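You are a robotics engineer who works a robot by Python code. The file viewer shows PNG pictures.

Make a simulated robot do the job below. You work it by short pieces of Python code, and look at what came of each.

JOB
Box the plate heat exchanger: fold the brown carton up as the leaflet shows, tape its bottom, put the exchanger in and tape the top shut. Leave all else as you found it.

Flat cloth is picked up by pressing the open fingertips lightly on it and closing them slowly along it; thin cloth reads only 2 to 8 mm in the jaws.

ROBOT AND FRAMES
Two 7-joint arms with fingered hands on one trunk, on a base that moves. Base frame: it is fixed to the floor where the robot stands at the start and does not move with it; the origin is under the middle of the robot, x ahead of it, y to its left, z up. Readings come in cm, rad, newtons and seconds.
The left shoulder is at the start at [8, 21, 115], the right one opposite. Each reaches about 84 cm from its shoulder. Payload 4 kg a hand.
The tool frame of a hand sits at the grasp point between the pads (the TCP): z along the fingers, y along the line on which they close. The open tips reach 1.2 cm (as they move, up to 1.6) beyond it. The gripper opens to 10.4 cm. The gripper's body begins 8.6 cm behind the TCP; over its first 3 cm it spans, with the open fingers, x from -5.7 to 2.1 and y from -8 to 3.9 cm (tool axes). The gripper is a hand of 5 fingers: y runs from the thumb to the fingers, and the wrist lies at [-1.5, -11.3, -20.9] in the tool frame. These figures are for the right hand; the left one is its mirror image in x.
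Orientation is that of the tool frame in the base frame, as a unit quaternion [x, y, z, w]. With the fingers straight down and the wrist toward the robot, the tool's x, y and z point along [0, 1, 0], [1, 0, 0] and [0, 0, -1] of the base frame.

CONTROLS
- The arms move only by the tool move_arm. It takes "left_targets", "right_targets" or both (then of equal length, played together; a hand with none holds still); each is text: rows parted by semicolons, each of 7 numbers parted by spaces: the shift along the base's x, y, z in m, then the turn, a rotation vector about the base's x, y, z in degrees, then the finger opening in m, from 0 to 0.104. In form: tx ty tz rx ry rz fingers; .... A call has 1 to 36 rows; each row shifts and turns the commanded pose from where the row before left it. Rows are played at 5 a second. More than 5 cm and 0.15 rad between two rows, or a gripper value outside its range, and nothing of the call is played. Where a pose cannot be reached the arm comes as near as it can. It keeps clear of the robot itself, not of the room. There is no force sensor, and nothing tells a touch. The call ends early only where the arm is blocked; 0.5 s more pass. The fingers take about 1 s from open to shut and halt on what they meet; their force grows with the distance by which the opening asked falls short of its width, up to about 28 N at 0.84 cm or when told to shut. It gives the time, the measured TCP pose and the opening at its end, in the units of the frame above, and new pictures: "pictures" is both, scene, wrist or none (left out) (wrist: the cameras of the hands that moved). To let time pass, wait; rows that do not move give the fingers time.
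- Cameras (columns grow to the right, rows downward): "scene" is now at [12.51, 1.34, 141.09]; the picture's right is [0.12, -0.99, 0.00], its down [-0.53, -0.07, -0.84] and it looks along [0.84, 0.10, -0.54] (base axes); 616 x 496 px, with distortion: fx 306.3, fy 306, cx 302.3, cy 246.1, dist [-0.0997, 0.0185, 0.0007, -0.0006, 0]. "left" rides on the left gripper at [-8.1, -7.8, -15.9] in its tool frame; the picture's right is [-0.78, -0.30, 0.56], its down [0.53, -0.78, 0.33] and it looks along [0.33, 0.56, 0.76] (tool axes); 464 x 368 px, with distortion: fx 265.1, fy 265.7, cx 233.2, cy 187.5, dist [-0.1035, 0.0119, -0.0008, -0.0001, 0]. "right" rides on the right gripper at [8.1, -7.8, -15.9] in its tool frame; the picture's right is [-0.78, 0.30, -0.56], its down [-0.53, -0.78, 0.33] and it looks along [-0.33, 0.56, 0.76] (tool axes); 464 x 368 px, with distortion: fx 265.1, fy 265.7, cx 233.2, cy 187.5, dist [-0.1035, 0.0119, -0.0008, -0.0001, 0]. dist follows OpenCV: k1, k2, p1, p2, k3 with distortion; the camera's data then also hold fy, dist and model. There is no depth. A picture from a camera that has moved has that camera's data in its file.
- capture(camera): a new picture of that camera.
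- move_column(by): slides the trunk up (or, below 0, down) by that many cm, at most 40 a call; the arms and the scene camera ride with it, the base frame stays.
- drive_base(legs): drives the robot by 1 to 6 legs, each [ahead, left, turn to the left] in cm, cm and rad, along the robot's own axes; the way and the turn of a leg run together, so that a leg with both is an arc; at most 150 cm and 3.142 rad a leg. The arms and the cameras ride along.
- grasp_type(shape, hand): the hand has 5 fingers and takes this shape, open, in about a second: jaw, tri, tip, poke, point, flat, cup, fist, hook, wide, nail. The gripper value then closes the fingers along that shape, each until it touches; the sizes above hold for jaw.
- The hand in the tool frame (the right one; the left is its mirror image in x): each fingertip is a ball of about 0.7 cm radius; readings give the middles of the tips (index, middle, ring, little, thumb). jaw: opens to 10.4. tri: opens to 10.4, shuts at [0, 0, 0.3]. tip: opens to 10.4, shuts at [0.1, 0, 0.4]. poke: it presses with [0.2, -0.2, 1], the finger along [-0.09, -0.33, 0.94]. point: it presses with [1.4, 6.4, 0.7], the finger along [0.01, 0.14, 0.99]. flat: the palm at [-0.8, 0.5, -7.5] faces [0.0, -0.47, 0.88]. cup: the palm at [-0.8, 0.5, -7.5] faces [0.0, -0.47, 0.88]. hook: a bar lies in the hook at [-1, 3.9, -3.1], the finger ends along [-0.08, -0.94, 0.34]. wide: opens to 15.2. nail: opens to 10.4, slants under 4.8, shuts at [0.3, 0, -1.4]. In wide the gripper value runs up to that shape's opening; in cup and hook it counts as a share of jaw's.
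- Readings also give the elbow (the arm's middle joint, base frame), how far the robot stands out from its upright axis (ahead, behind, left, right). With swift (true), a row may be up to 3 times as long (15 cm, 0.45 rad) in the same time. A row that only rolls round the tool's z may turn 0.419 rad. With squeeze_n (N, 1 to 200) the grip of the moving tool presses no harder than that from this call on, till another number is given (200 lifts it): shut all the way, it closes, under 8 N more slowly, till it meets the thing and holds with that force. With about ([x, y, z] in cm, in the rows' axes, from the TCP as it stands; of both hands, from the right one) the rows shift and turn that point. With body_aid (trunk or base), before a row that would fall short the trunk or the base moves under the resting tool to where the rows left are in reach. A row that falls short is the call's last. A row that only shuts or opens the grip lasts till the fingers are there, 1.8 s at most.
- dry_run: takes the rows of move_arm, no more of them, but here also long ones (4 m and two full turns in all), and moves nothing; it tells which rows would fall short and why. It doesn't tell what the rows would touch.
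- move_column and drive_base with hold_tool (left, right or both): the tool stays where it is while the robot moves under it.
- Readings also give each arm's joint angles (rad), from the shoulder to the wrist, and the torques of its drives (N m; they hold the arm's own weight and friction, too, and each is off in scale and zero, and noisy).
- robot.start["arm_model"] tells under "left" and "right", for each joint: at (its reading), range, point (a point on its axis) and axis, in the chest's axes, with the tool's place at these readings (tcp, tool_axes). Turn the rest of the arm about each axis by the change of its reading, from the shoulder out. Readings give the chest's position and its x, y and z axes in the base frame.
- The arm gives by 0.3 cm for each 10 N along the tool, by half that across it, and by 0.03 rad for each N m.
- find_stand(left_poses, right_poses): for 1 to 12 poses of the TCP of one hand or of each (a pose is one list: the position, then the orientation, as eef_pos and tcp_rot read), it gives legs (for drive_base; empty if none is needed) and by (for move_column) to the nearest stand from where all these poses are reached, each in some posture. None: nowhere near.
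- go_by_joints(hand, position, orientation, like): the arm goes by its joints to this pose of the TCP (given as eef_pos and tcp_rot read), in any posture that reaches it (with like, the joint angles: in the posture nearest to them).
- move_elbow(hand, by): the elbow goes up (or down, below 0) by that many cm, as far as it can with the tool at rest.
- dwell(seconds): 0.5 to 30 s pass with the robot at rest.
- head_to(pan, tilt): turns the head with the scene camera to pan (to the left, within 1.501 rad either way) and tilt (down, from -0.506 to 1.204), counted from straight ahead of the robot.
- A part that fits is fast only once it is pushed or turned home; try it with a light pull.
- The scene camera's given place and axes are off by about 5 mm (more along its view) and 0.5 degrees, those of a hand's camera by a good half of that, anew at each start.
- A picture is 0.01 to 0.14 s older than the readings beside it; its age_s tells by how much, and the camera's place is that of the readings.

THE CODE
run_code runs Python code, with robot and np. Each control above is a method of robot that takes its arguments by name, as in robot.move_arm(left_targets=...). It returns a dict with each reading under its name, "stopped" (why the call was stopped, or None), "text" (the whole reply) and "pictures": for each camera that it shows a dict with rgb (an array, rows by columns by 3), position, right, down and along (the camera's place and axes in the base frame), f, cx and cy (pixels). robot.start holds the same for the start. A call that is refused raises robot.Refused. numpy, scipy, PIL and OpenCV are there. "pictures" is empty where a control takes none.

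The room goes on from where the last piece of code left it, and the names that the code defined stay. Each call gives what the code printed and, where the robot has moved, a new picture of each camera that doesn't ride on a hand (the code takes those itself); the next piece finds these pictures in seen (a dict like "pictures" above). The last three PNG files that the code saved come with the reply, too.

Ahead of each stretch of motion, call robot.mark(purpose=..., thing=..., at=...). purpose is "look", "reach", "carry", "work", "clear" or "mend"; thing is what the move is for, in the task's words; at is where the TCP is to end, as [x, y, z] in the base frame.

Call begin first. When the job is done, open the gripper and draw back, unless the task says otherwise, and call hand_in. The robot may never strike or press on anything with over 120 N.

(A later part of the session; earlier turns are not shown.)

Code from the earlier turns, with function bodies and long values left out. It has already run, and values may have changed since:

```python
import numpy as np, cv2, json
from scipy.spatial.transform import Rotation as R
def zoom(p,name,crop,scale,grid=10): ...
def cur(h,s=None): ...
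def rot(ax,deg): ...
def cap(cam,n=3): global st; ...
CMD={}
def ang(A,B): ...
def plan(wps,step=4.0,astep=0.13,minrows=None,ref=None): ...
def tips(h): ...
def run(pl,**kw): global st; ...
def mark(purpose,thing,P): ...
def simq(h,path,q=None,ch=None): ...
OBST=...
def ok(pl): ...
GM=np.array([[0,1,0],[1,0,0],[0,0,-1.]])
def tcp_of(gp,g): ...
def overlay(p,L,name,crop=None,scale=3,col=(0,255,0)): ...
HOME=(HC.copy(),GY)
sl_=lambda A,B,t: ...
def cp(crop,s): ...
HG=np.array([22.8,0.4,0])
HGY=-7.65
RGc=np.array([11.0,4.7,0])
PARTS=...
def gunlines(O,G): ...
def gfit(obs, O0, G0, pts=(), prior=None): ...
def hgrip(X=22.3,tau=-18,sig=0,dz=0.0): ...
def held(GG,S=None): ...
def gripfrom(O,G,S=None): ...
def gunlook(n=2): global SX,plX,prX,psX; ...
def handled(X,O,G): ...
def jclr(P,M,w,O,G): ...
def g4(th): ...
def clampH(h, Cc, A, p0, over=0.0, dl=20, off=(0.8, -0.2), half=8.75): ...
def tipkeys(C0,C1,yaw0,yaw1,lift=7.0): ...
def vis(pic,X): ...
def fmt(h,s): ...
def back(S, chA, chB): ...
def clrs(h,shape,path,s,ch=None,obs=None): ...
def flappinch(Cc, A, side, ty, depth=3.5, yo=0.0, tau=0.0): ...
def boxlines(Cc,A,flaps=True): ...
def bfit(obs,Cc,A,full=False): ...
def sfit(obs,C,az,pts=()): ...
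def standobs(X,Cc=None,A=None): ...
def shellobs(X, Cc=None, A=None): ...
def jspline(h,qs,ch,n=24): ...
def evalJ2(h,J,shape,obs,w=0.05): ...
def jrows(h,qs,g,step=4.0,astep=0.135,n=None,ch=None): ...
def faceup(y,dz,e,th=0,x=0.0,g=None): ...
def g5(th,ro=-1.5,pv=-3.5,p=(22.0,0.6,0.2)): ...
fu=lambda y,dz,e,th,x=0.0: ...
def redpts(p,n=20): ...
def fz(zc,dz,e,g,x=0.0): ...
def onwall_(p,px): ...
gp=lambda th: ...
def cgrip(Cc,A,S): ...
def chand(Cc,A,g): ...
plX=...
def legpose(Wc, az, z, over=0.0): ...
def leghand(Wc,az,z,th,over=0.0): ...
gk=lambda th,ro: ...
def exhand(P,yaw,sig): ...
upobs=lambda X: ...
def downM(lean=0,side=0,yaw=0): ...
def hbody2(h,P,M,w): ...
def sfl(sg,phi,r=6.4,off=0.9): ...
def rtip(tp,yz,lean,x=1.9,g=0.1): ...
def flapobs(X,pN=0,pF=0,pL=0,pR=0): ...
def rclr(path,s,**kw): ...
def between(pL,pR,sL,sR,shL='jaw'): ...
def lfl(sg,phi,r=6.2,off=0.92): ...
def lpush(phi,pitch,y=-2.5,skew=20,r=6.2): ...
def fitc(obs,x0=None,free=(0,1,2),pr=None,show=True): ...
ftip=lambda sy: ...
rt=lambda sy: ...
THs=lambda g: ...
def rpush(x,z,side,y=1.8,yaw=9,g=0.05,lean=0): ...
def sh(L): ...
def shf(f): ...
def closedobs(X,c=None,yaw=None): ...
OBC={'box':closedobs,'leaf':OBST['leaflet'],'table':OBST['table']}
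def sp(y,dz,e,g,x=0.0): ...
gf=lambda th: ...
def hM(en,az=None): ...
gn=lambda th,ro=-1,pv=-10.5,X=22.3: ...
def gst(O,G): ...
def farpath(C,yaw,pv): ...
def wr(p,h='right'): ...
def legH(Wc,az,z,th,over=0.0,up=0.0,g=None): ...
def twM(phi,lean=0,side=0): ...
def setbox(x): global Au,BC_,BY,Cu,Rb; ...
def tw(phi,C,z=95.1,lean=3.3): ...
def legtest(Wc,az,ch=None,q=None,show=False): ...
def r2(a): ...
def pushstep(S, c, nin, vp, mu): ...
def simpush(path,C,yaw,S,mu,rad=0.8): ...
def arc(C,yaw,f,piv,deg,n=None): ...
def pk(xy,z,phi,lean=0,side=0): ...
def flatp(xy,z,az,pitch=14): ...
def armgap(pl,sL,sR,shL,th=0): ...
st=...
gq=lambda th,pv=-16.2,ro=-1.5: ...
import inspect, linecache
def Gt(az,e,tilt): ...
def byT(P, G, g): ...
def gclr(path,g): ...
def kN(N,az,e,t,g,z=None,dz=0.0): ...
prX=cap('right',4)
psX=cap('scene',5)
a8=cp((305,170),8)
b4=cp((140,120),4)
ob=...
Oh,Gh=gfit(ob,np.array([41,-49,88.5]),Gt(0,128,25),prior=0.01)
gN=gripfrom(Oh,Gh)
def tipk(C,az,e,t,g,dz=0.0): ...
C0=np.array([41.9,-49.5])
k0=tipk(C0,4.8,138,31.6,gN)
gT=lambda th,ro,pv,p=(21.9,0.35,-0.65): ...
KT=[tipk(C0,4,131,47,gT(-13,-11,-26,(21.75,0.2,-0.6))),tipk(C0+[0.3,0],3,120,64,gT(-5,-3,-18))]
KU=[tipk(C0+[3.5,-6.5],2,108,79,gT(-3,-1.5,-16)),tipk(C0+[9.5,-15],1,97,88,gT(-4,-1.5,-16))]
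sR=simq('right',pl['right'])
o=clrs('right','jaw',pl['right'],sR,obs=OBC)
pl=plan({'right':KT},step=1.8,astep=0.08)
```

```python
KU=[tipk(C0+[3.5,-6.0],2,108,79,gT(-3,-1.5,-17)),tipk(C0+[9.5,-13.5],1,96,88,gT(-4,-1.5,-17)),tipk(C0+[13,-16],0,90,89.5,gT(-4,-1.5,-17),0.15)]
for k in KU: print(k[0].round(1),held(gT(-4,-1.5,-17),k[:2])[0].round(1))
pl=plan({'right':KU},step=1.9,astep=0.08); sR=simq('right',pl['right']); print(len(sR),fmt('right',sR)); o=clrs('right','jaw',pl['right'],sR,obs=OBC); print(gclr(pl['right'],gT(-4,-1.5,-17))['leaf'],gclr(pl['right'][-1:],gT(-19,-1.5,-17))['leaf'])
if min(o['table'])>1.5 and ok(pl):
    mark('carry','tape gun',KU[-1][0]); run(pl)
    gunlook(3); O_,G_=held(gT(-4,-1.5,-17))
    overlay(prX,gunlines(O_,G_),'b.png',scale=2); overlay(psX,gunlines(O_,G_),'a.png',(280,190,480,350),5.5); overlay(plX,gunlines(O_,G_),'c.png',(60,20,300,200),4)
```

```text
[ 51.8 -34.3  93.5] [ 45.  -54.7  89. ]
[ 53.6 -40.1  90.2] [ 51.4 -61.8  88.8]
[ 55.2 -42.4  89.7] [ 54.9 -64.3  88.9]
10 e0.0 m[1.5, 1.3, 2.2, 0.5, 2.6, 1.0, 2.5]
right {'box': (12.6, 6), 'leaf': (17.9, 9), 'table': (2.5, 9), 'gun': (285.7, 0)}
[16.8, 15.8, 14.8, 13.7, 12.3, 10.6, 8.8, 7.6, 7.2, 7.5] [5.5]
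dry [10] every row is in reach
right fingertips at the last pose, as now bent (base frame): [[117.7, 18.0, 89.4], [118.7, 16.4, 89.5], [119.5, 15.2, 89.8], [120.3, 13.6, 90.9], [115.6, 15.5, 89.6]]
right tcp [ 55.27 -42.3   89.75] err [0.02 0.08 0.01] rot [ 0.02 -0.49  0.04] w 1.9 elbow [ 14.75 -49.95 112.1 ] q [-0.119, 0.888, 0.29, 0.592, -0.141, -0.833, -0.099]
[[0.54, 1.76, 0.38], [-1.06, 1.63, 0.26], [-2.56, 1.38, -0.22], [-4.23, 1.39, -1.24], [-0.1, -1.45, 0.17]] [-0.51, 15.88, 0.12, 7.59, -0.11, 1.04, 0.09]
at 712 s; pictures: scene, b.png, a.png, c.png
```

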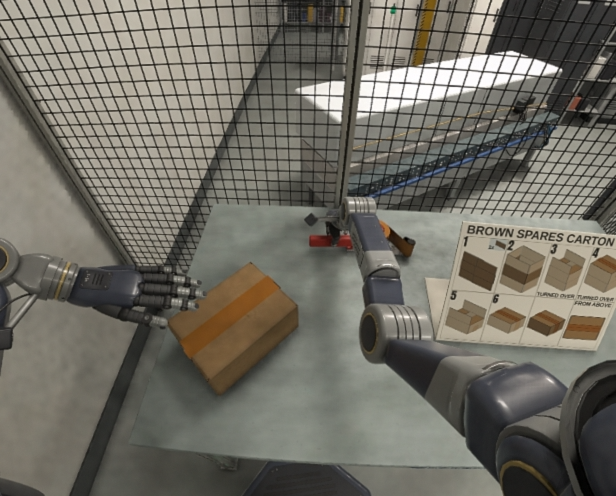

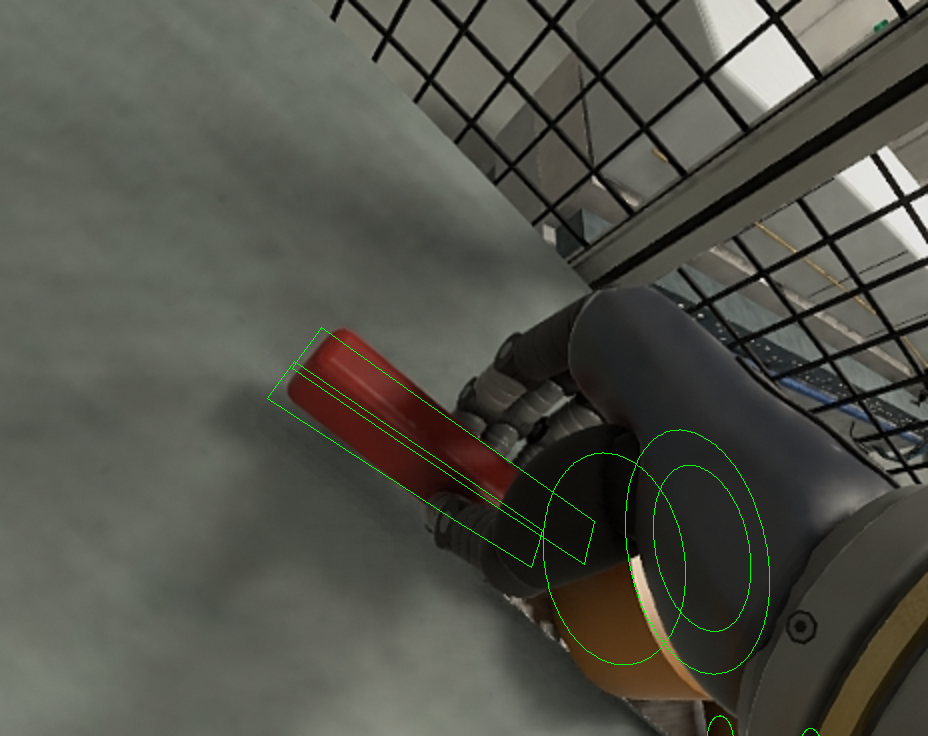

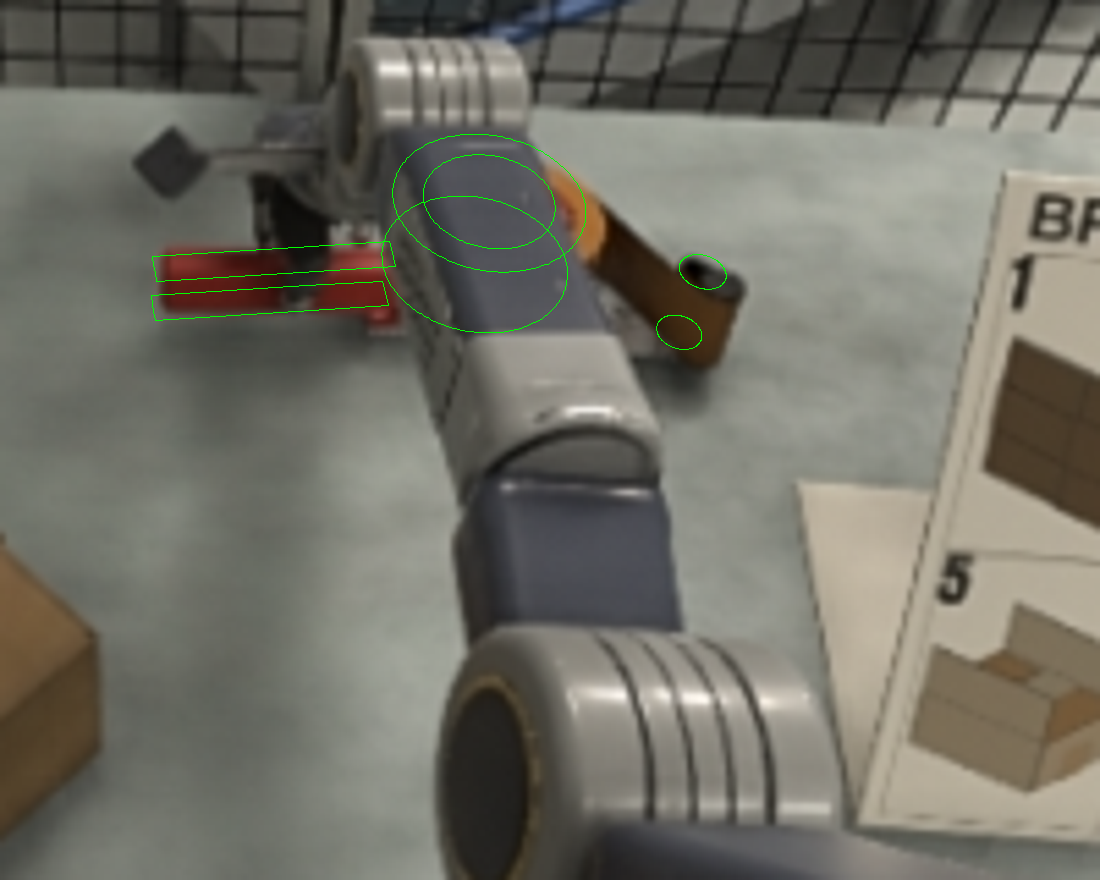

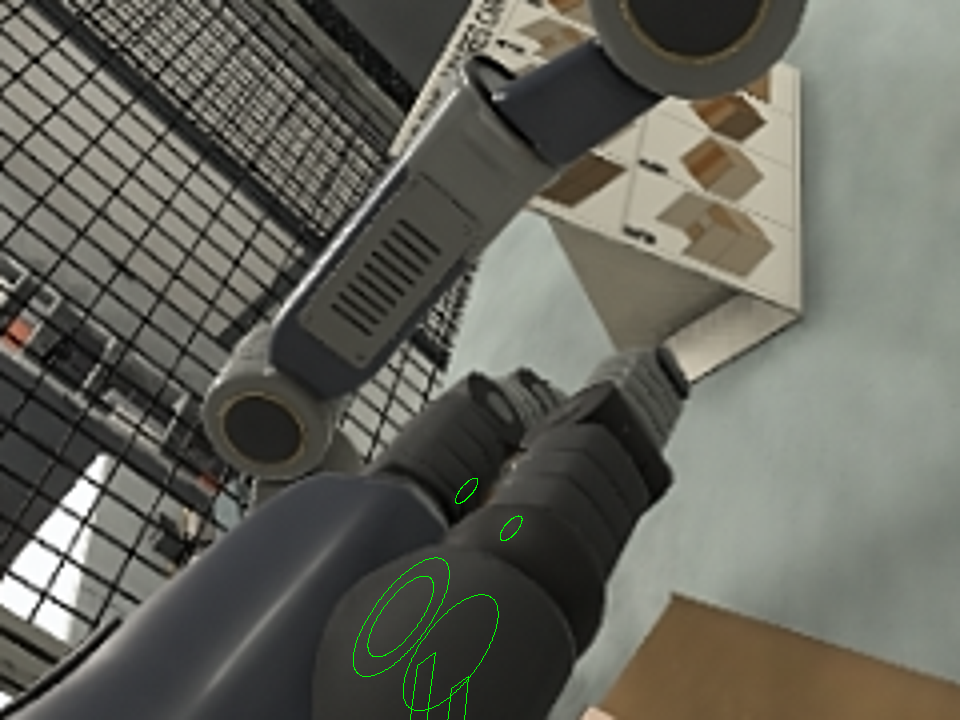

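```python
a55=cp((280,190),5.5); b2=cp((0,0),2)
ob=[(prX,'handle',redpts(prX)),(psX,'handle',[a55(*x) for x in ((163,280),(175,247),(240,248),(350,249),(180,311),(260,311),(340,311))]),
    (psX,'roll',[a55(*x) for x in ((560,172),(590,198),(606,230))]),(prX,'roll',[b2(*x) for x in ((570,650),(590,680),(620,696))]),
    (psX,'roller',[a55(*x) for x in ((706,367),(724,352),(737,320),(746,288),(725,267),(702,263))])]
Oh,Gh=gfit(ob,*held(gT(-4,-1.5,-17)),prior=0.05); gN=gripfrom(Oh,Gh); print(((tips('right')-Oh)@Gh).round(2).tolist(),'yaw',np.degrees(np.arctan2(-Gh[0,0],Gh[1,0])).round(1),Gh[:,2].round(3))
overlay(psX,gunlines(Oh,Gh),'a.png',(280,190,480,350),5.5); overlay(prX,gunlines(Oh,Gh),'b.png',(120,140,400,368),3.5)
print(HOME,HG,HGY,'home O',HOME[0]-GM@HG)
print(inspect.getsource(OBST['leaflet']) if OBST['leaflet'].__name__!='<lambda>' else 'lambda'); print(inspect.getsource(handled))
```

```text
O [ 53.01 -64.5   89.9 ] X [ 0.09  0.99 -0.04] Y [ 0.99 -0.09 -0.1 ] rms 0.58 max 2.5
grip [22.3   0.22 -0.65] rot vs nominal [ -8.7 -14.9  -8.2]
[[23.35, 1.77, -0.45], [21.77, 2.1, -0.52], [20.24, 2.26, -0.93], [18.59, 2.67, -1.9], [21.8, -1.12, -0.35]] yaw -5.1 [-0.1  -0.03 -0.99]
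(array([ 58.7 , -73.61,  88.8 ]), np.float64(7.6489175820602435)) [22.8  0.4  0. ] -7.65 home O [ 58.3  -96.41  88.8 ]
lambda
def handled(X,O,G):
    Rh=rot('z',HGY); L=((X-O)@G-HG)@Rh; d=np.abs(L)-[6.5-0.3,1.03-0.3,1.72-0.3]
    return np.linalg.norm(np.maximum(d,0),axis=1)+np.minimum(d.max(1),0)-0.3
at 712 s; pictures: a.png, b.png
```

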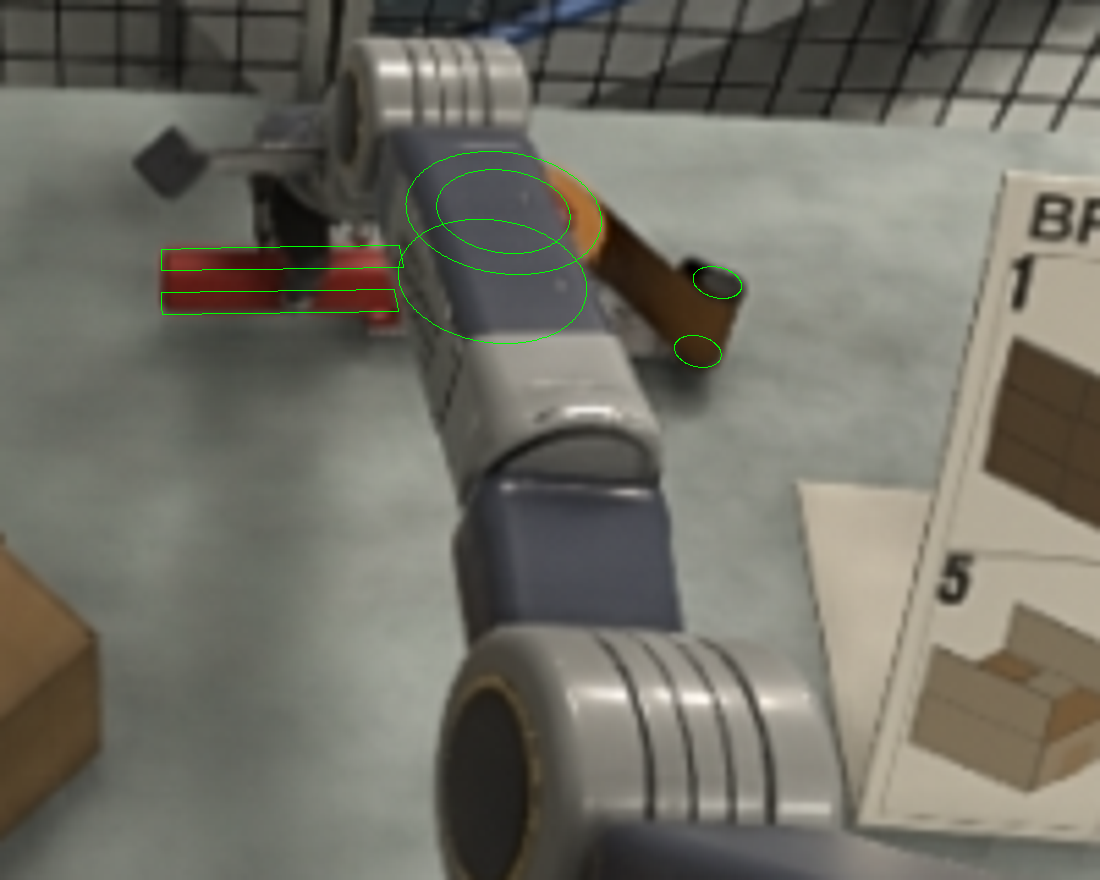

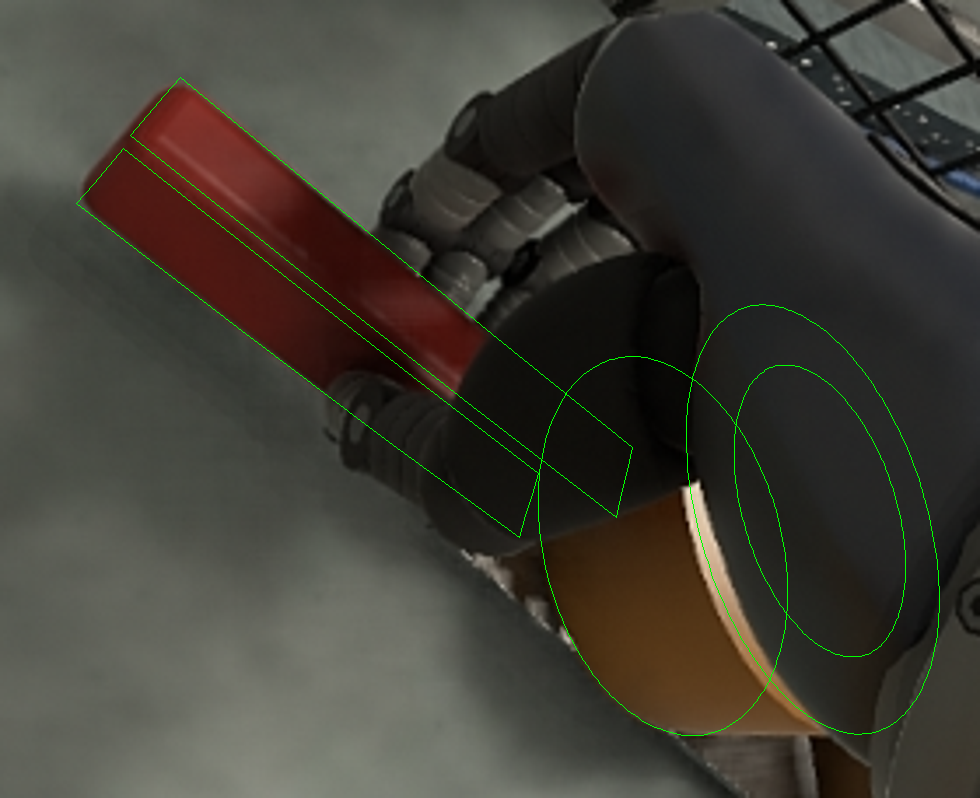

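```python
O1=np.array([57.6,-76.3,88.85]); G1=rot('z',1.0)@GM
KB=[tcp_of((O1,G1),gN)+(0.0,)]
WR=np.array([-1.5,-11.3,-20.9])
print(KB[0][0].round(1),(KB[0][0]+KB[0][1]@WR).round(1))
OH=np.array([58.0,-95.9,88.85]); GH_=GM.copy()
for tau,sig,X in ((25,6,27.0),(30,6,27.0),(30,-6,27.0),(35,8,27.0),(30,12,27.0)):
    gB=hgrip(X,tau,sig,-0.1)
    R1=tcp_of((O1,G1),gB); R2=tcp_of((OH,GH_),gB)
    pl=plan({'right':KB+[R1+(0.045,),R2+(0.02,)]},step=2.5,astep=0.1); s=simq('right',pl['right'])
    print(tau,sig,X,R2[0].round(1),(R2[0]+R2[1]@WR).round(1),fmt('right',s),s[-1][2].round(0)); o=clrs('right','jaw',pl['right'],s,obs=OBC)
    T=np.array([[0.6,1.7,0.35],[-1.1,1.7,0.3],[-2.7,1.7,0],[-4.2,1.7,-1.2],[0,-1.5,0.2]]); print('   tips in gun',(gB[0]+T@gB[1].T).round(1).tolist(),jclr(*R1,0.045,O1,G1))
```

```text
[ 57.4 -54.   89.5] [ 45.5 -60.  109.2]
25 6 27.0 [ 57.8 -68.9  88.9] [ 47.8 -62.3 109.5] e0.0 m[1.6, 1.1, 2.2, 0.1, 2.2, 1.2, 2.3] [ 19. -59. 116.]
right {'box': (13.6, 10), 'leaf': (3.6, 18), 'table': (1.4, 10), 'gun': (294.1, 10)}
   tips in gun [[27.5, 1.4, 0.6], [26.0, 1.6, -0.1], [24.7, 1.9, -1.1], [23.9, 2.1, -2.8], [26.7, -1.7, -0.1]] [1.1, 6.5, 7.1, 1.4, 20.6, 12.8]
30 6 27.0 [ 57.8 -68.9  88.9] [ 47.6 -60.5 108.7] e0.1 m[1.6, 1.0, 2.2, 0.0, 2.1, 1.2, 2.3] [ 18. -58. 115.]
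right {'box': (12.6, 11), 'leaf': (4.7, 4), 'table': (1.4, 11), 'gun': (293.9, 11)}
   tips in gun [[27.4, 1.4, 0.7], [26.0, 1.6, -0.2], [24.8, 1.8, -1.3], [24.1, 2.1, -3.1], [26.7, -1.7, -0.1]] [1.1, 6.7, 7.4, 1.4, 20.7, 12.0]
30 -6 27.0 [ 57.8 -68.9  88.9] [ 43.4 -62.3 106.7] e0.0 m[1.7, 1.3, 2.2, 0.5, 2.0, 1.2, 2.3] [ 14. -57. 110.]
right {'box': (11.0, 10), 'leaf': (2.2, 18), 'table': (1.7, 10), 'gun': (296.9, 0)}
   tips in gun [[27.6, 1.5, 0.3], [26.2, 1.7, -0.5], [25.0, 1.8, -1.6], [24.2, 1.8, -3.4], [26.6, -1.6, 0.2]] [1.1, 7.2, 7.8, 1.7, 20.3, 10.3]
35 8 27.0 [ 57.8 -68.9  88.9] [ 48.1 -58.6 108.1] e1.0 m[1.7, 1.0, 2.2, 0.0, 2.0, 1.2, 2.3] [ 19. -58. 117.]
right {'box': (12.0, 12), 'leaf': (4.7, 4), 'table': (1.3, 12), 'gun': (292.4, 12)}
   tips in gun [[27.3, 1.4, 0.7], [26.0, 1.6, -0.3], [24.9, 1.8, -1.5], [24.3, 2.1, -3.3], [26.8, -1.7, -0.1]] [1.0, 6.8, 7.6, 1.3, 20.7, 11.3]
30 12 27.0 [ 57.8 -68.9  88.9] [ 49.8 -59.8 109.4] e1.5 m[1.6, 1.0, 2.2, 0.0, 2.2, 1.2, 2.3] [ 20. -58. 119.]
right {'box': (13.5, 11), 'leaf': (4.7, 4), 'table': (1.1, 11), 'gun': (292.1, 11)}
   tips in gun [[27.3, 1.4, 0.8], [25.9, 1.6, -0.1], [24.7, 1.8, -1.1], [24.0, 2.2, -2.9], [26.8, -1.7, -0.2]] [0.9, 6.4, 7.2, 1.1, 20.8, 12.9]
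at 712 s; pictures: none, as the robot has not moved
```

```python
O1=np.array([57.4,-75.8,88.85]); G1=rot('z',1.0)@GM
KB=[tcp_of((O1,G1),gN)+(0.0,)]
for tau,sig,X in ((36,-1,27.0),(40,-3,27.0),(36,2,27.0)):
    gB=hgrip(X,tau,sig,-0.1)
    R1=tcp_of((O1,G1),gB); R2=tcp_of((OH,GH_),gB)
    pl=plan({'right':KB+[R1+(0.045,),R2+(0.02,)]},step=2.5,astep=0.1); s=simq('right',pl['right'])
    print(tau,sig,X,R2[0].round(1),(R2[0]+R2[1]@WR).round(1),fmt('right',s),s[-1][2].round(0)); o=clrs('right','jaw',pl['right'],s,obs=OBC); print(np.round(o['leaf'][-3:],1))
pl=plan({'right':KB},step=1.9,astep=0.08); s=simq('right',pl['right']); o=clrs('right','jaw',pl['right'],s,obs=OBC); print(gclr(pl['right'],gN)['leaf'])
if min(o['leaf'])>4.5 and ok(pl):
    mark('carry','tape gun',KB[-1][0]); run(pl)
    gunlook(3); O_,G_=held(gN)
    overlay(prX,gunlines(O_,G_),'b.png',scale=2); overlay(psX,gunlines(O_,G_),'a.png',(310,180,510,350),5.5)
```

```text
36 -1 27.0 [ 57.8 -68.9  88.9] [ 44.8 -59.6 106.6] e0.0 m[1.7, 1.2, 2.2, 0.3, 1.9, 1.2, 2.3] [ 15. -57. 112.]
right {'box': (10.3, 11), 'leaf': (5.2, 20), 'table': (1.6, 20), 'gun': (295.1, 11)}
[10.1  8.1  5.2]
40 -3 27.0 [ 57.8 -68.9  88.9] [ 44.  -58.8 105.4] e0.0 m[1.7, 1.2, 2.2, 0.3, 1.8, 1.2, 2.3] [ 14. -57. 111.]
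right {'box': (9.7, 12), 'leaf': (5.2, 4), 'table': (1.7, 21), 'gun': (295.3, 12)}
[9.9 8.  5.8]
36 2 27.0 [ 57.8 -68.9  88.9] [ 45.9 -59.1 107. ] e0.0 m[1.7, 1.1, 2.2, 0.1, 2.0, 1.2, 2.3] [ 16. -57. 113.]
right {'box': (10.6, 11), 'leaf': (5.2, 4), 'table': (1.5, 11), 'gun': (294.0, 11)}
[10.2  8.1  5.9]
right {'box': (15.4, 0), 'leaf': (5.2, 5), 'table': (2.4, 5), 'gun': (295.6, 0)}
[5.4, 5.1, 5.5, 6.2, 7.0, 7.5]
dry [6] every row is in reach
right fingertips at the last pose, as now bent (base frame): [[123.5, 8.3, 89.4], [124.5, 6.9, 89.5], [125.2, 5.6, 89.8], [126.2, 4.2, 90.8], [121.4, 5.8, 89.2]]
right tcp [ 57.19 -53.39  89.65] err [-0.03  0.1   0.15] rot [-0.02  0.04  0.33] w 1.82 elbow [ 15.39 -54.9  111.74] q [0.117, 0.869, 0.347, 0.583, 0.188, -0.798, -0.658]
[[0.49, 1.6, 0.39], [-1.09, 1.57, 0.35], [-2.74, 1.33, 0.02], [-4.23, 1.39, -1.24], [-0.1, -1.45, 0.17]] [-0.04, 16.94, 0.41, 7.25, 0.61, 0.9, 0.11]
at 714 s; pictures: scene, b.png, a.png
```

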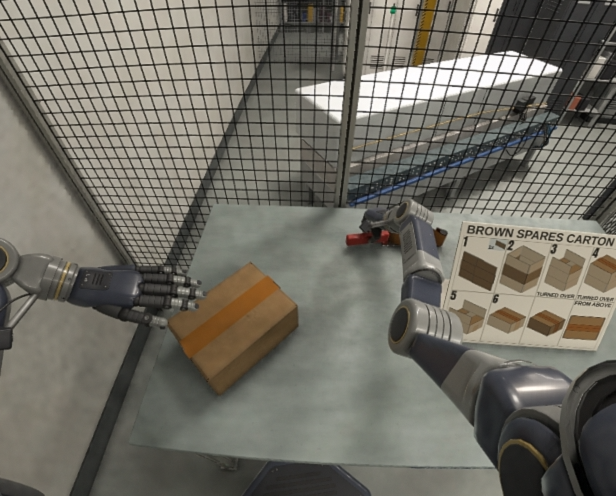

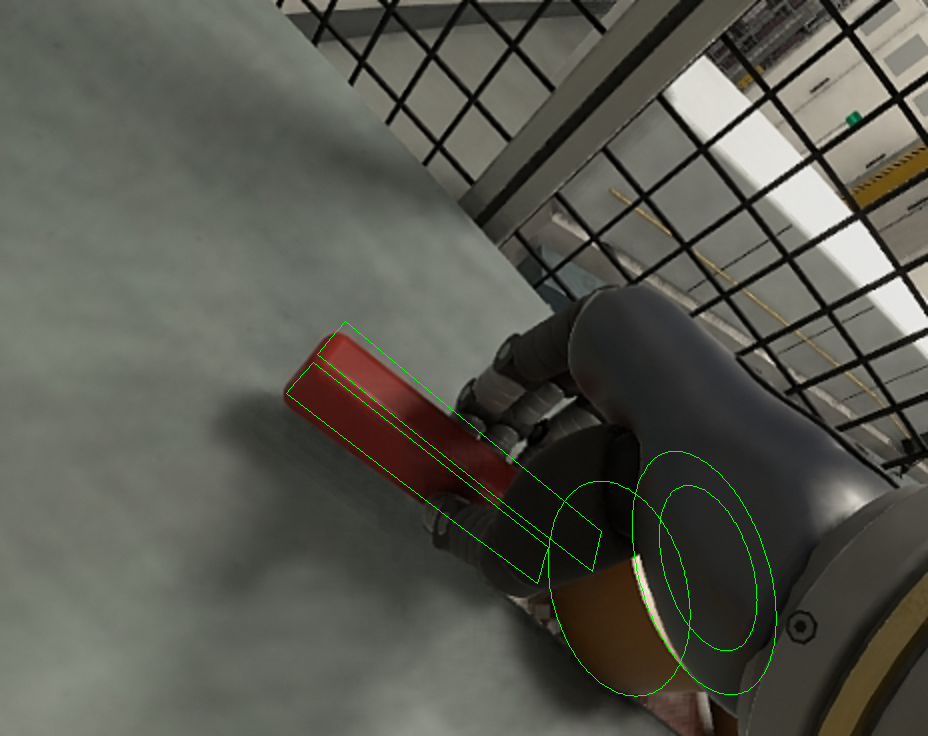

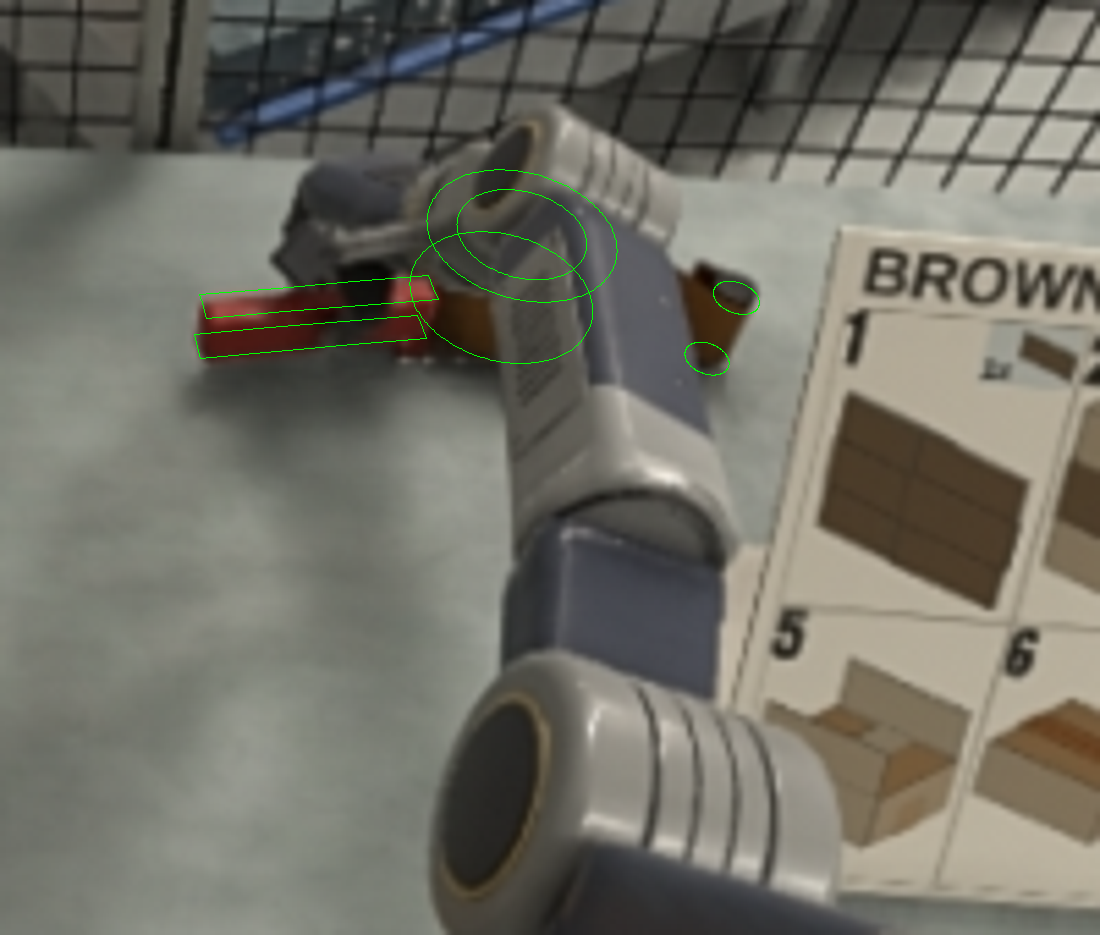

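```python
O1=np.array([57.7,-75.5,88.8]); G1=rot('z',1.5)@GM
gB=hgrip(26.9,37,-2,-0.15); R1=tcp_of((O1,G1),gB)
P0,M0=CMD['right']
pl=plan({'right':[(P0,M0,0.046),R1+(0.046,)]},step=2.0,astep=0.13); s=simq('right',pl['right']); print(len(s),fmt('right',s))
print([jclr(p[0],p[1],p[2],O1,G1)[:4] for p in pl['right']])
if ok(pl):
    mark('reach','tape gun',R1[0]); run(pl)
    gunlook(4)
    overlay(prX,gunlines(O1,G1),'b.png',scale=2.5); overlay(psX,gunlines(O1,G1),'a.png',(310,180,510,350),5.5)
```

```text
7 e0.0 m[1.7, 1.2, 2.2, 0.3, 1.9, 1.2, 2.4]
[[0.7, 3.1, 1.6, 2.2], [0.7, 3.3, 1.9, 2.3], [0.8, 3.7, 2.6, 2.3], [0.9, 4.3, 3.6, 2.2], [1.0, 5.0, 4.8, 2.1], [1.1, 6.0, 6.3, 1.9], [1.2, 7.3, 8.1, 1.7]]
dry [7] every row is in reach
right fingertips at the last pose, as now bent (base frame): [[121.7, 12.2, 88.4], [122.3, 11.1, 89.5], [122.7, 10.1, 90.8], [122.9, 9.5, 92.6], [119.2, 10.2, 88.9]]
right tcp [ 56.8  -48.52  89.18] err [-0.06  0.13  0.23] rot [ 0.12 -0.26  0.25] w 4.57 elbow [ 14.91 -49.4  112.93] q [-0.173, 0.918, 0.035, 0.375, -0.932, -0.803, 0.426]
[[0.62, 3.03, 0.39], [-0.99, 3.09, 0.44], [-2.73, 3.13, -0.01], [-4.25, 3.31, -1.15], [-0.1, -3.1, 0.24]] [-0.03, 15.37, 0.57, 7.1, -0.67, 0.44, 0.1]
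at 717 s; pictures: scene, b.png, a.png
```

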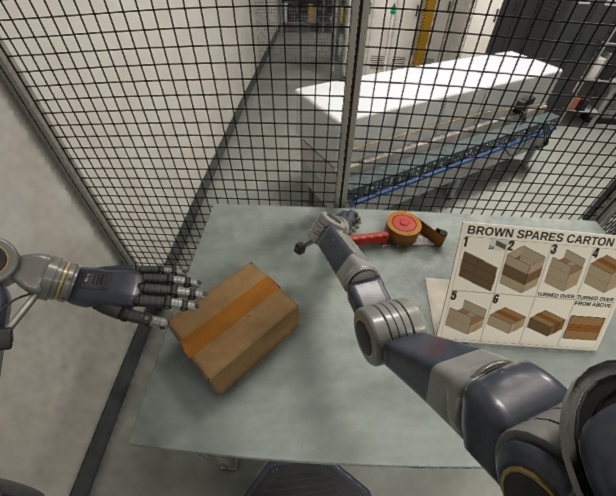

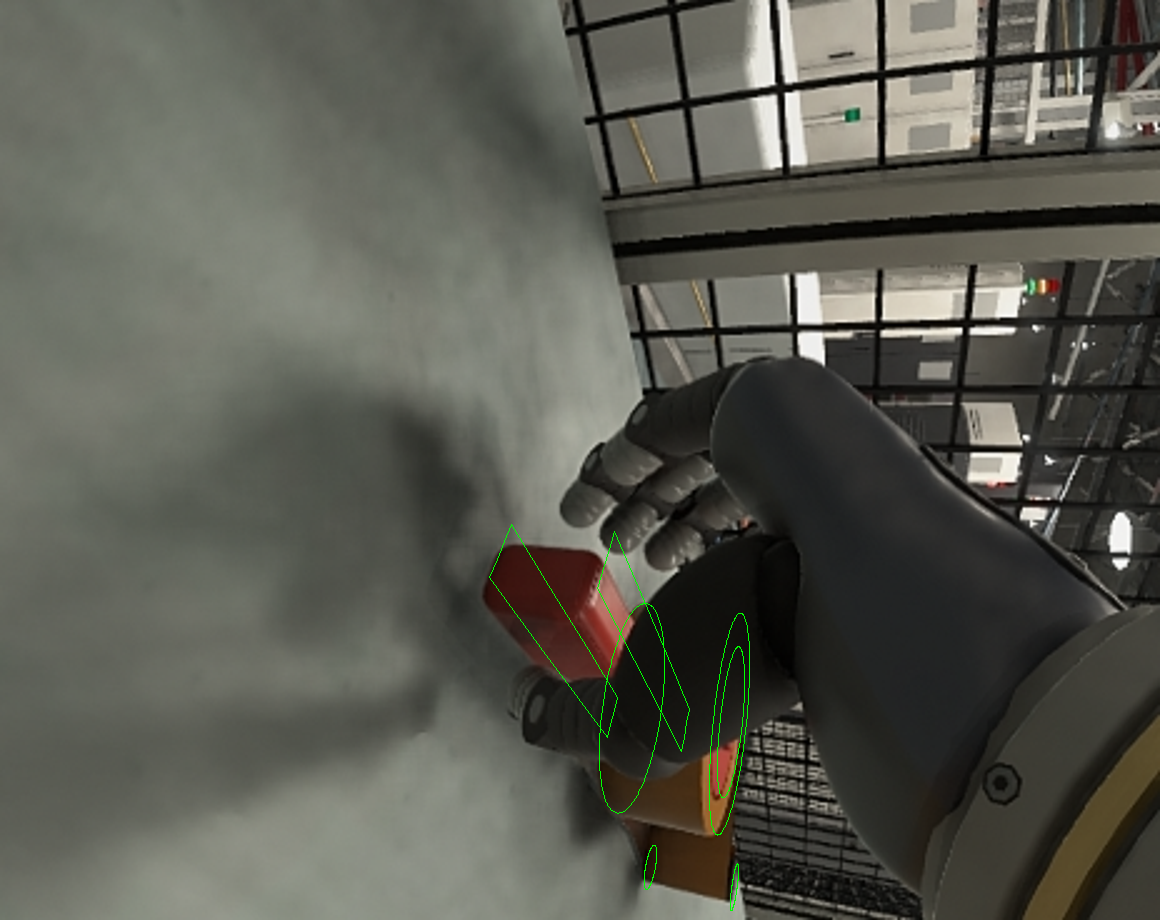

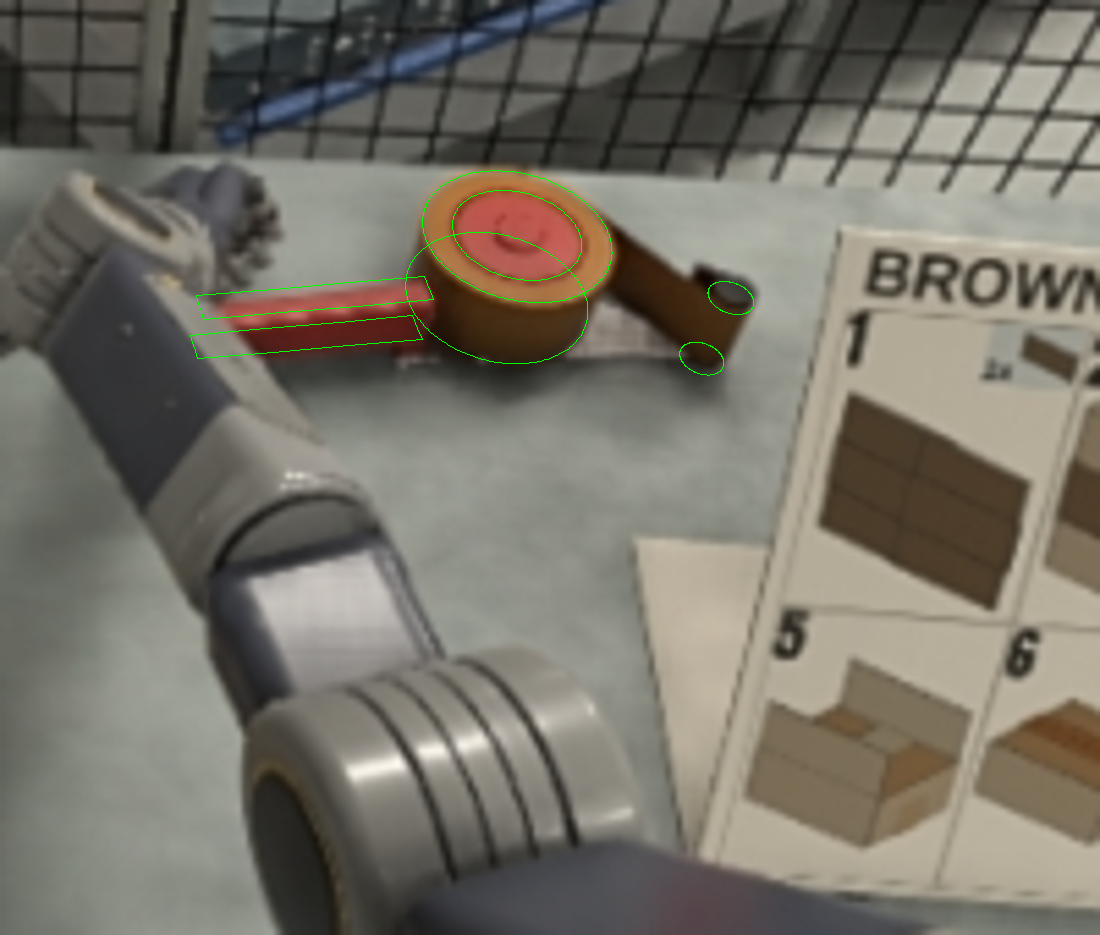

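```python
P0,M0=CMD['right']
mark('reach','tape gun',P0)
run({'right':[(P0,M0,0.0)]},squeeze_n=20)
print(((tips('right')-O1)@G1).round(2).tolist())
dP=np.array([0.85,-20.3,0.0]); M2=rot('z',-1.0)@M0
pl=plan({'right':[(P0+dP*0.85,sl_(M0,M2,0.85),0.0),(P0+dP,M2,0.0)]},step=[2.3,1.5],astep=0.1); s=simq('right',pl['right']); print(len(s),fmt('right',s)); o=clrs('right','jaw',pl['right'],s,obs=OBC)
gB2=gripfrom(O1,G1)
if st['right_width']>1.4 and st['right_width']<2.6 and min(o['leaf'])>4.3 and ok(pl):
    mark('carry','tape gun',P0+dP); run(pl)
gunlook(4); O_,G_=held(gB2); print(O_)
overlay(prX,gunlines(O_,G_),'b.png',scale=2.5); overlay(psX,gunlines(O_,G_),'a.png',(350,180,616,370),4)
```

```text
right tcp [ 56.79 -48.53  89.17] err [-0.06  0.11  0.22] rot [0.42 0.   0.31] w 1.47 elbow [ 14.82 -49.24 112.76] q [-0.173, 0.916, 0.037, 0.375, -0.93, -0.801, 0.422]
[[27.37, 0.81, 0.19], [26.09, 1.11, -0.79], [24.79, 1.15, -1.95], [24.32, 0.92, -3.92], [26.4, -2.2, -0.05]]
11 e0.0 m[1.7, 1.3, 2.4, 0.4, 1.9, 1.2, 2.6]
right {'box': (12.0, 0), 'leaf': (5.0, 10), 'table': (1.6, 0), 'gun': (297.5, 0)}
grip [26.98 -0.21 -0.37] rot vs nominal [ -9.5 -53.8  -0.6]
dry [11] every row is in reach
right fingertips at the last pose, as now bent (base frame): [[129.2, -6.8, 88.4], [130.0, -7.9, 89.4], [130.6, -8.9, 90.7], [130.5, -9.5, 92.6], [126.8, -8.7, 88.7]]
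right tcp [ 57.59 -68.87  89.08] err [-0.11  0.08  0.13] rot [-0.13  0.18  0.11] w 1.09 elbow [ 14.16 -56.96 110.75] q [0.19, 0.82, 0.115, 0.546, -0.688, -0.595, -0.091]
[[0.61, 1.13, 0.5], [-1.1, 1.17, 0.34], [-2.68, 1.05, 0.08], [-4.18, 0.57, -1.23], [0.11, -1.98, 0.25]] [1.21, 13.42, 0.62, 5.41, -0.48, 0.41, 0.18]
[ 57.94 -95.85  88.97]
at 721 s; pictures: scene, b.png, a.png
```

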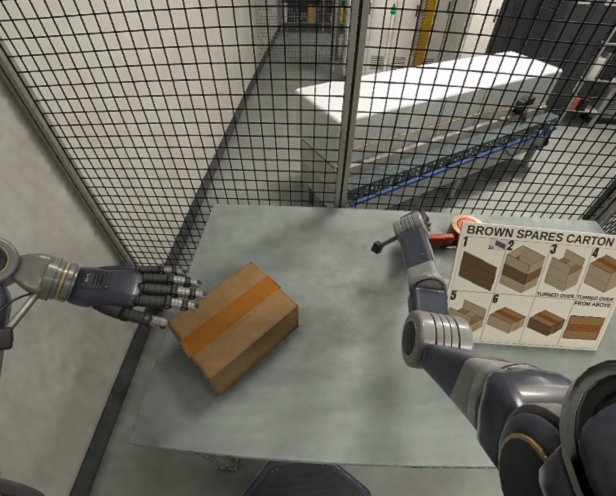

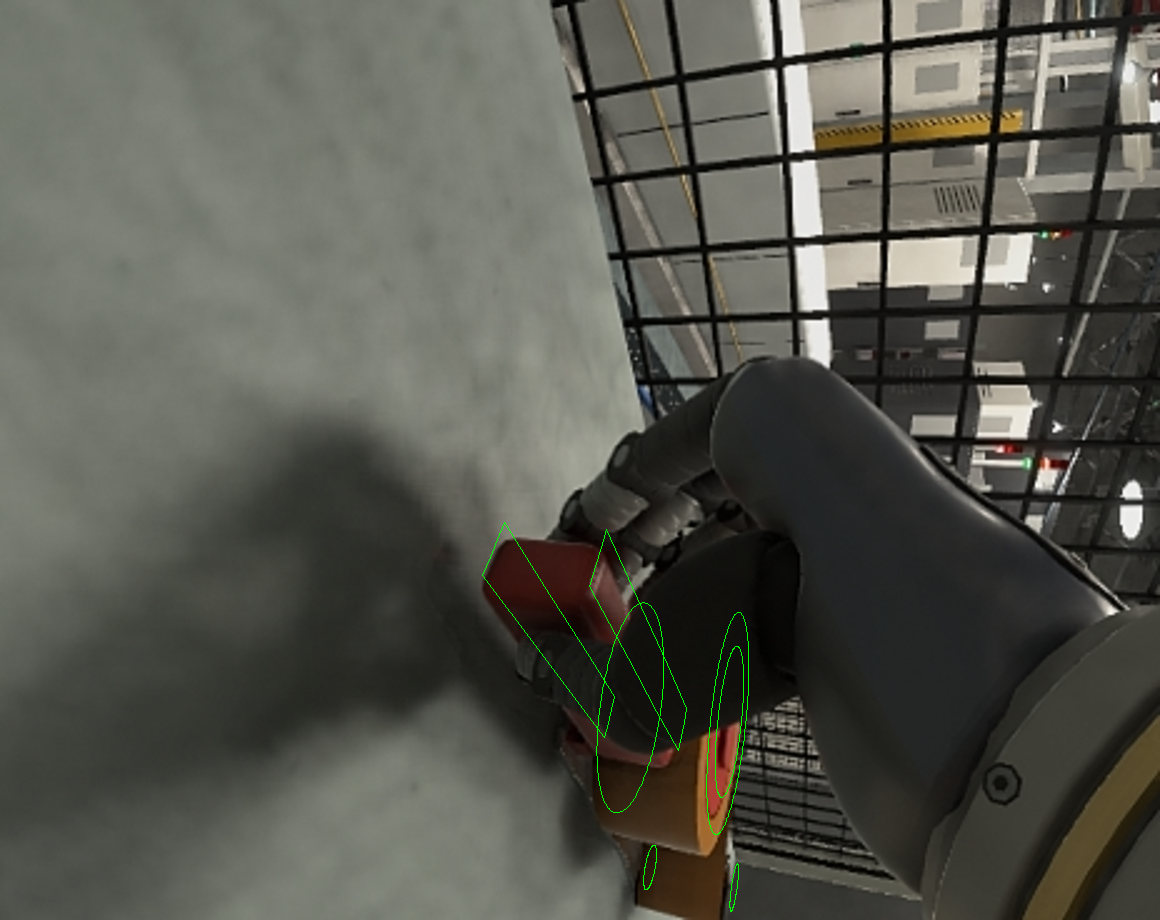

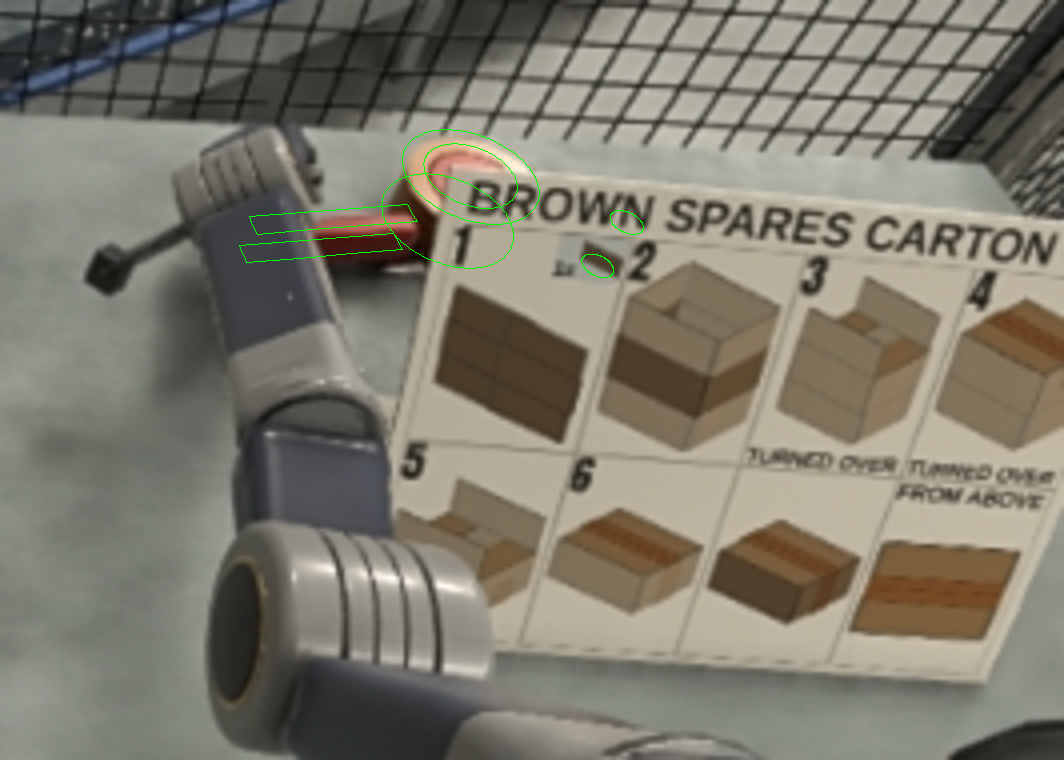

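```python
prX=cap('right',6); psX=cap('scene',6)
zoom(prX,'b.png',(180,200,320,368),6,20); zoom(psX,'a.png',(410,200,500,265),11,10)
```

```text
at 721 s; pictures: b.png, a.png
```

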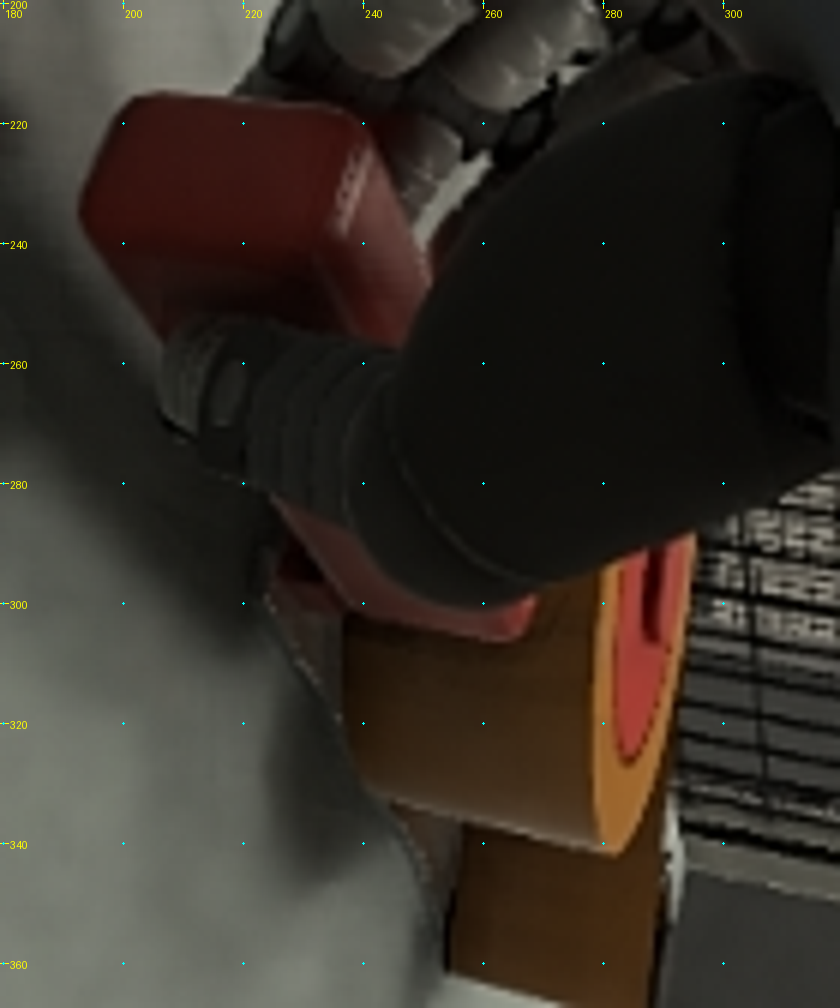

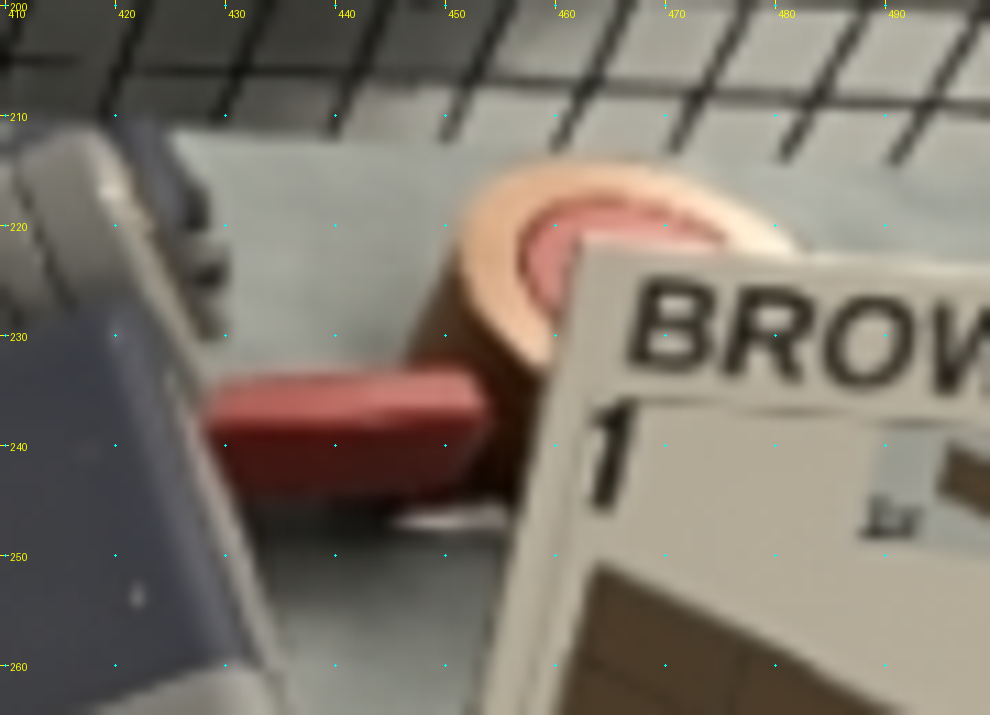

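```python
b6=cp((180,200),6); a11=cp((410,200),11)
ob=[(prX,'handle',[b6(*x) for x in ((79,212),(105,140),(145,93),(250,97),(345,108),(425,255),(120,280),(160,338),(290,530),(345,605),(440,628),(510,640))]),
    (prX,'roll',[b6(*x) for x in ((341,650),(344,720),(365,788),(480,822),(612,856),(650,780),(680,660),(695,560))]),
    (prX,'roller',[b6(*x) for x in ((448,968),(540,990),(446,920),(658,960))]),
    (psX,'roll',[a11(*x) for x in ((456,240),(490,185),(580,160),(680,175),(760,215),(800,250),(410,355))]),
    (psX,'handle',[a11(*x) for x in ((250,376),(350,370),(450,367),(270,496),(360,494))])]
Oh,Gh=gfit(ob,*held(gB2),prior=0.03); gN=gripfrom(Oh,Gh); print(((tips('right')-Oh)@Gh).round(2).tolist(),'yaw',np.degrees(np.arctan2(-Gh[0,0],Gh[1,0])).round(1),Gh[:,2].round(3))
OHOME=HOME[0]-GM@HG
for nm,X in (('roller',[0,0,0]),('roll',RGc),('handle',HG),('butt',[29.3,-0.5,0])): print(nm,(Oh+Gh@np.array(X,float)-(OHOME+GM@np.array(X,float))).round(1))
overlay(prX,gunlines(Oh,Gh),'b.png',(180,200,320,368),6); overlay(psX,gunlines(Oh,Gh),'a.png',(410,200,500,265),11)
```

```text
O [ 56.9  -96.05  88.5 ] X [0.02 1.   0.01] Y [ 1.   -0.02  0.01] rms 0.7 max 2.0
grip [27.19  0.23 -0.42] rot vs nominal [ -9.3 -54.5  -2.3]
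[[27.58, 1.32, 0.34], [26.34, 1.57, -0.83], [25.23, 1.64, -1.99], [24.75, 1.22, -3.94], [26.77, -1.7, -0.13]] yaw -1.0 [ 0.01  0.01 -1.  ]
roller [-1.4  0.4 -0.3]
roll [-1.2  0.3 -0.2]
handle [-1.   0.3 -0.2]
butt [-0.9  0.4 -0.1]
at 721 s; pictures: b.png, a.png
```

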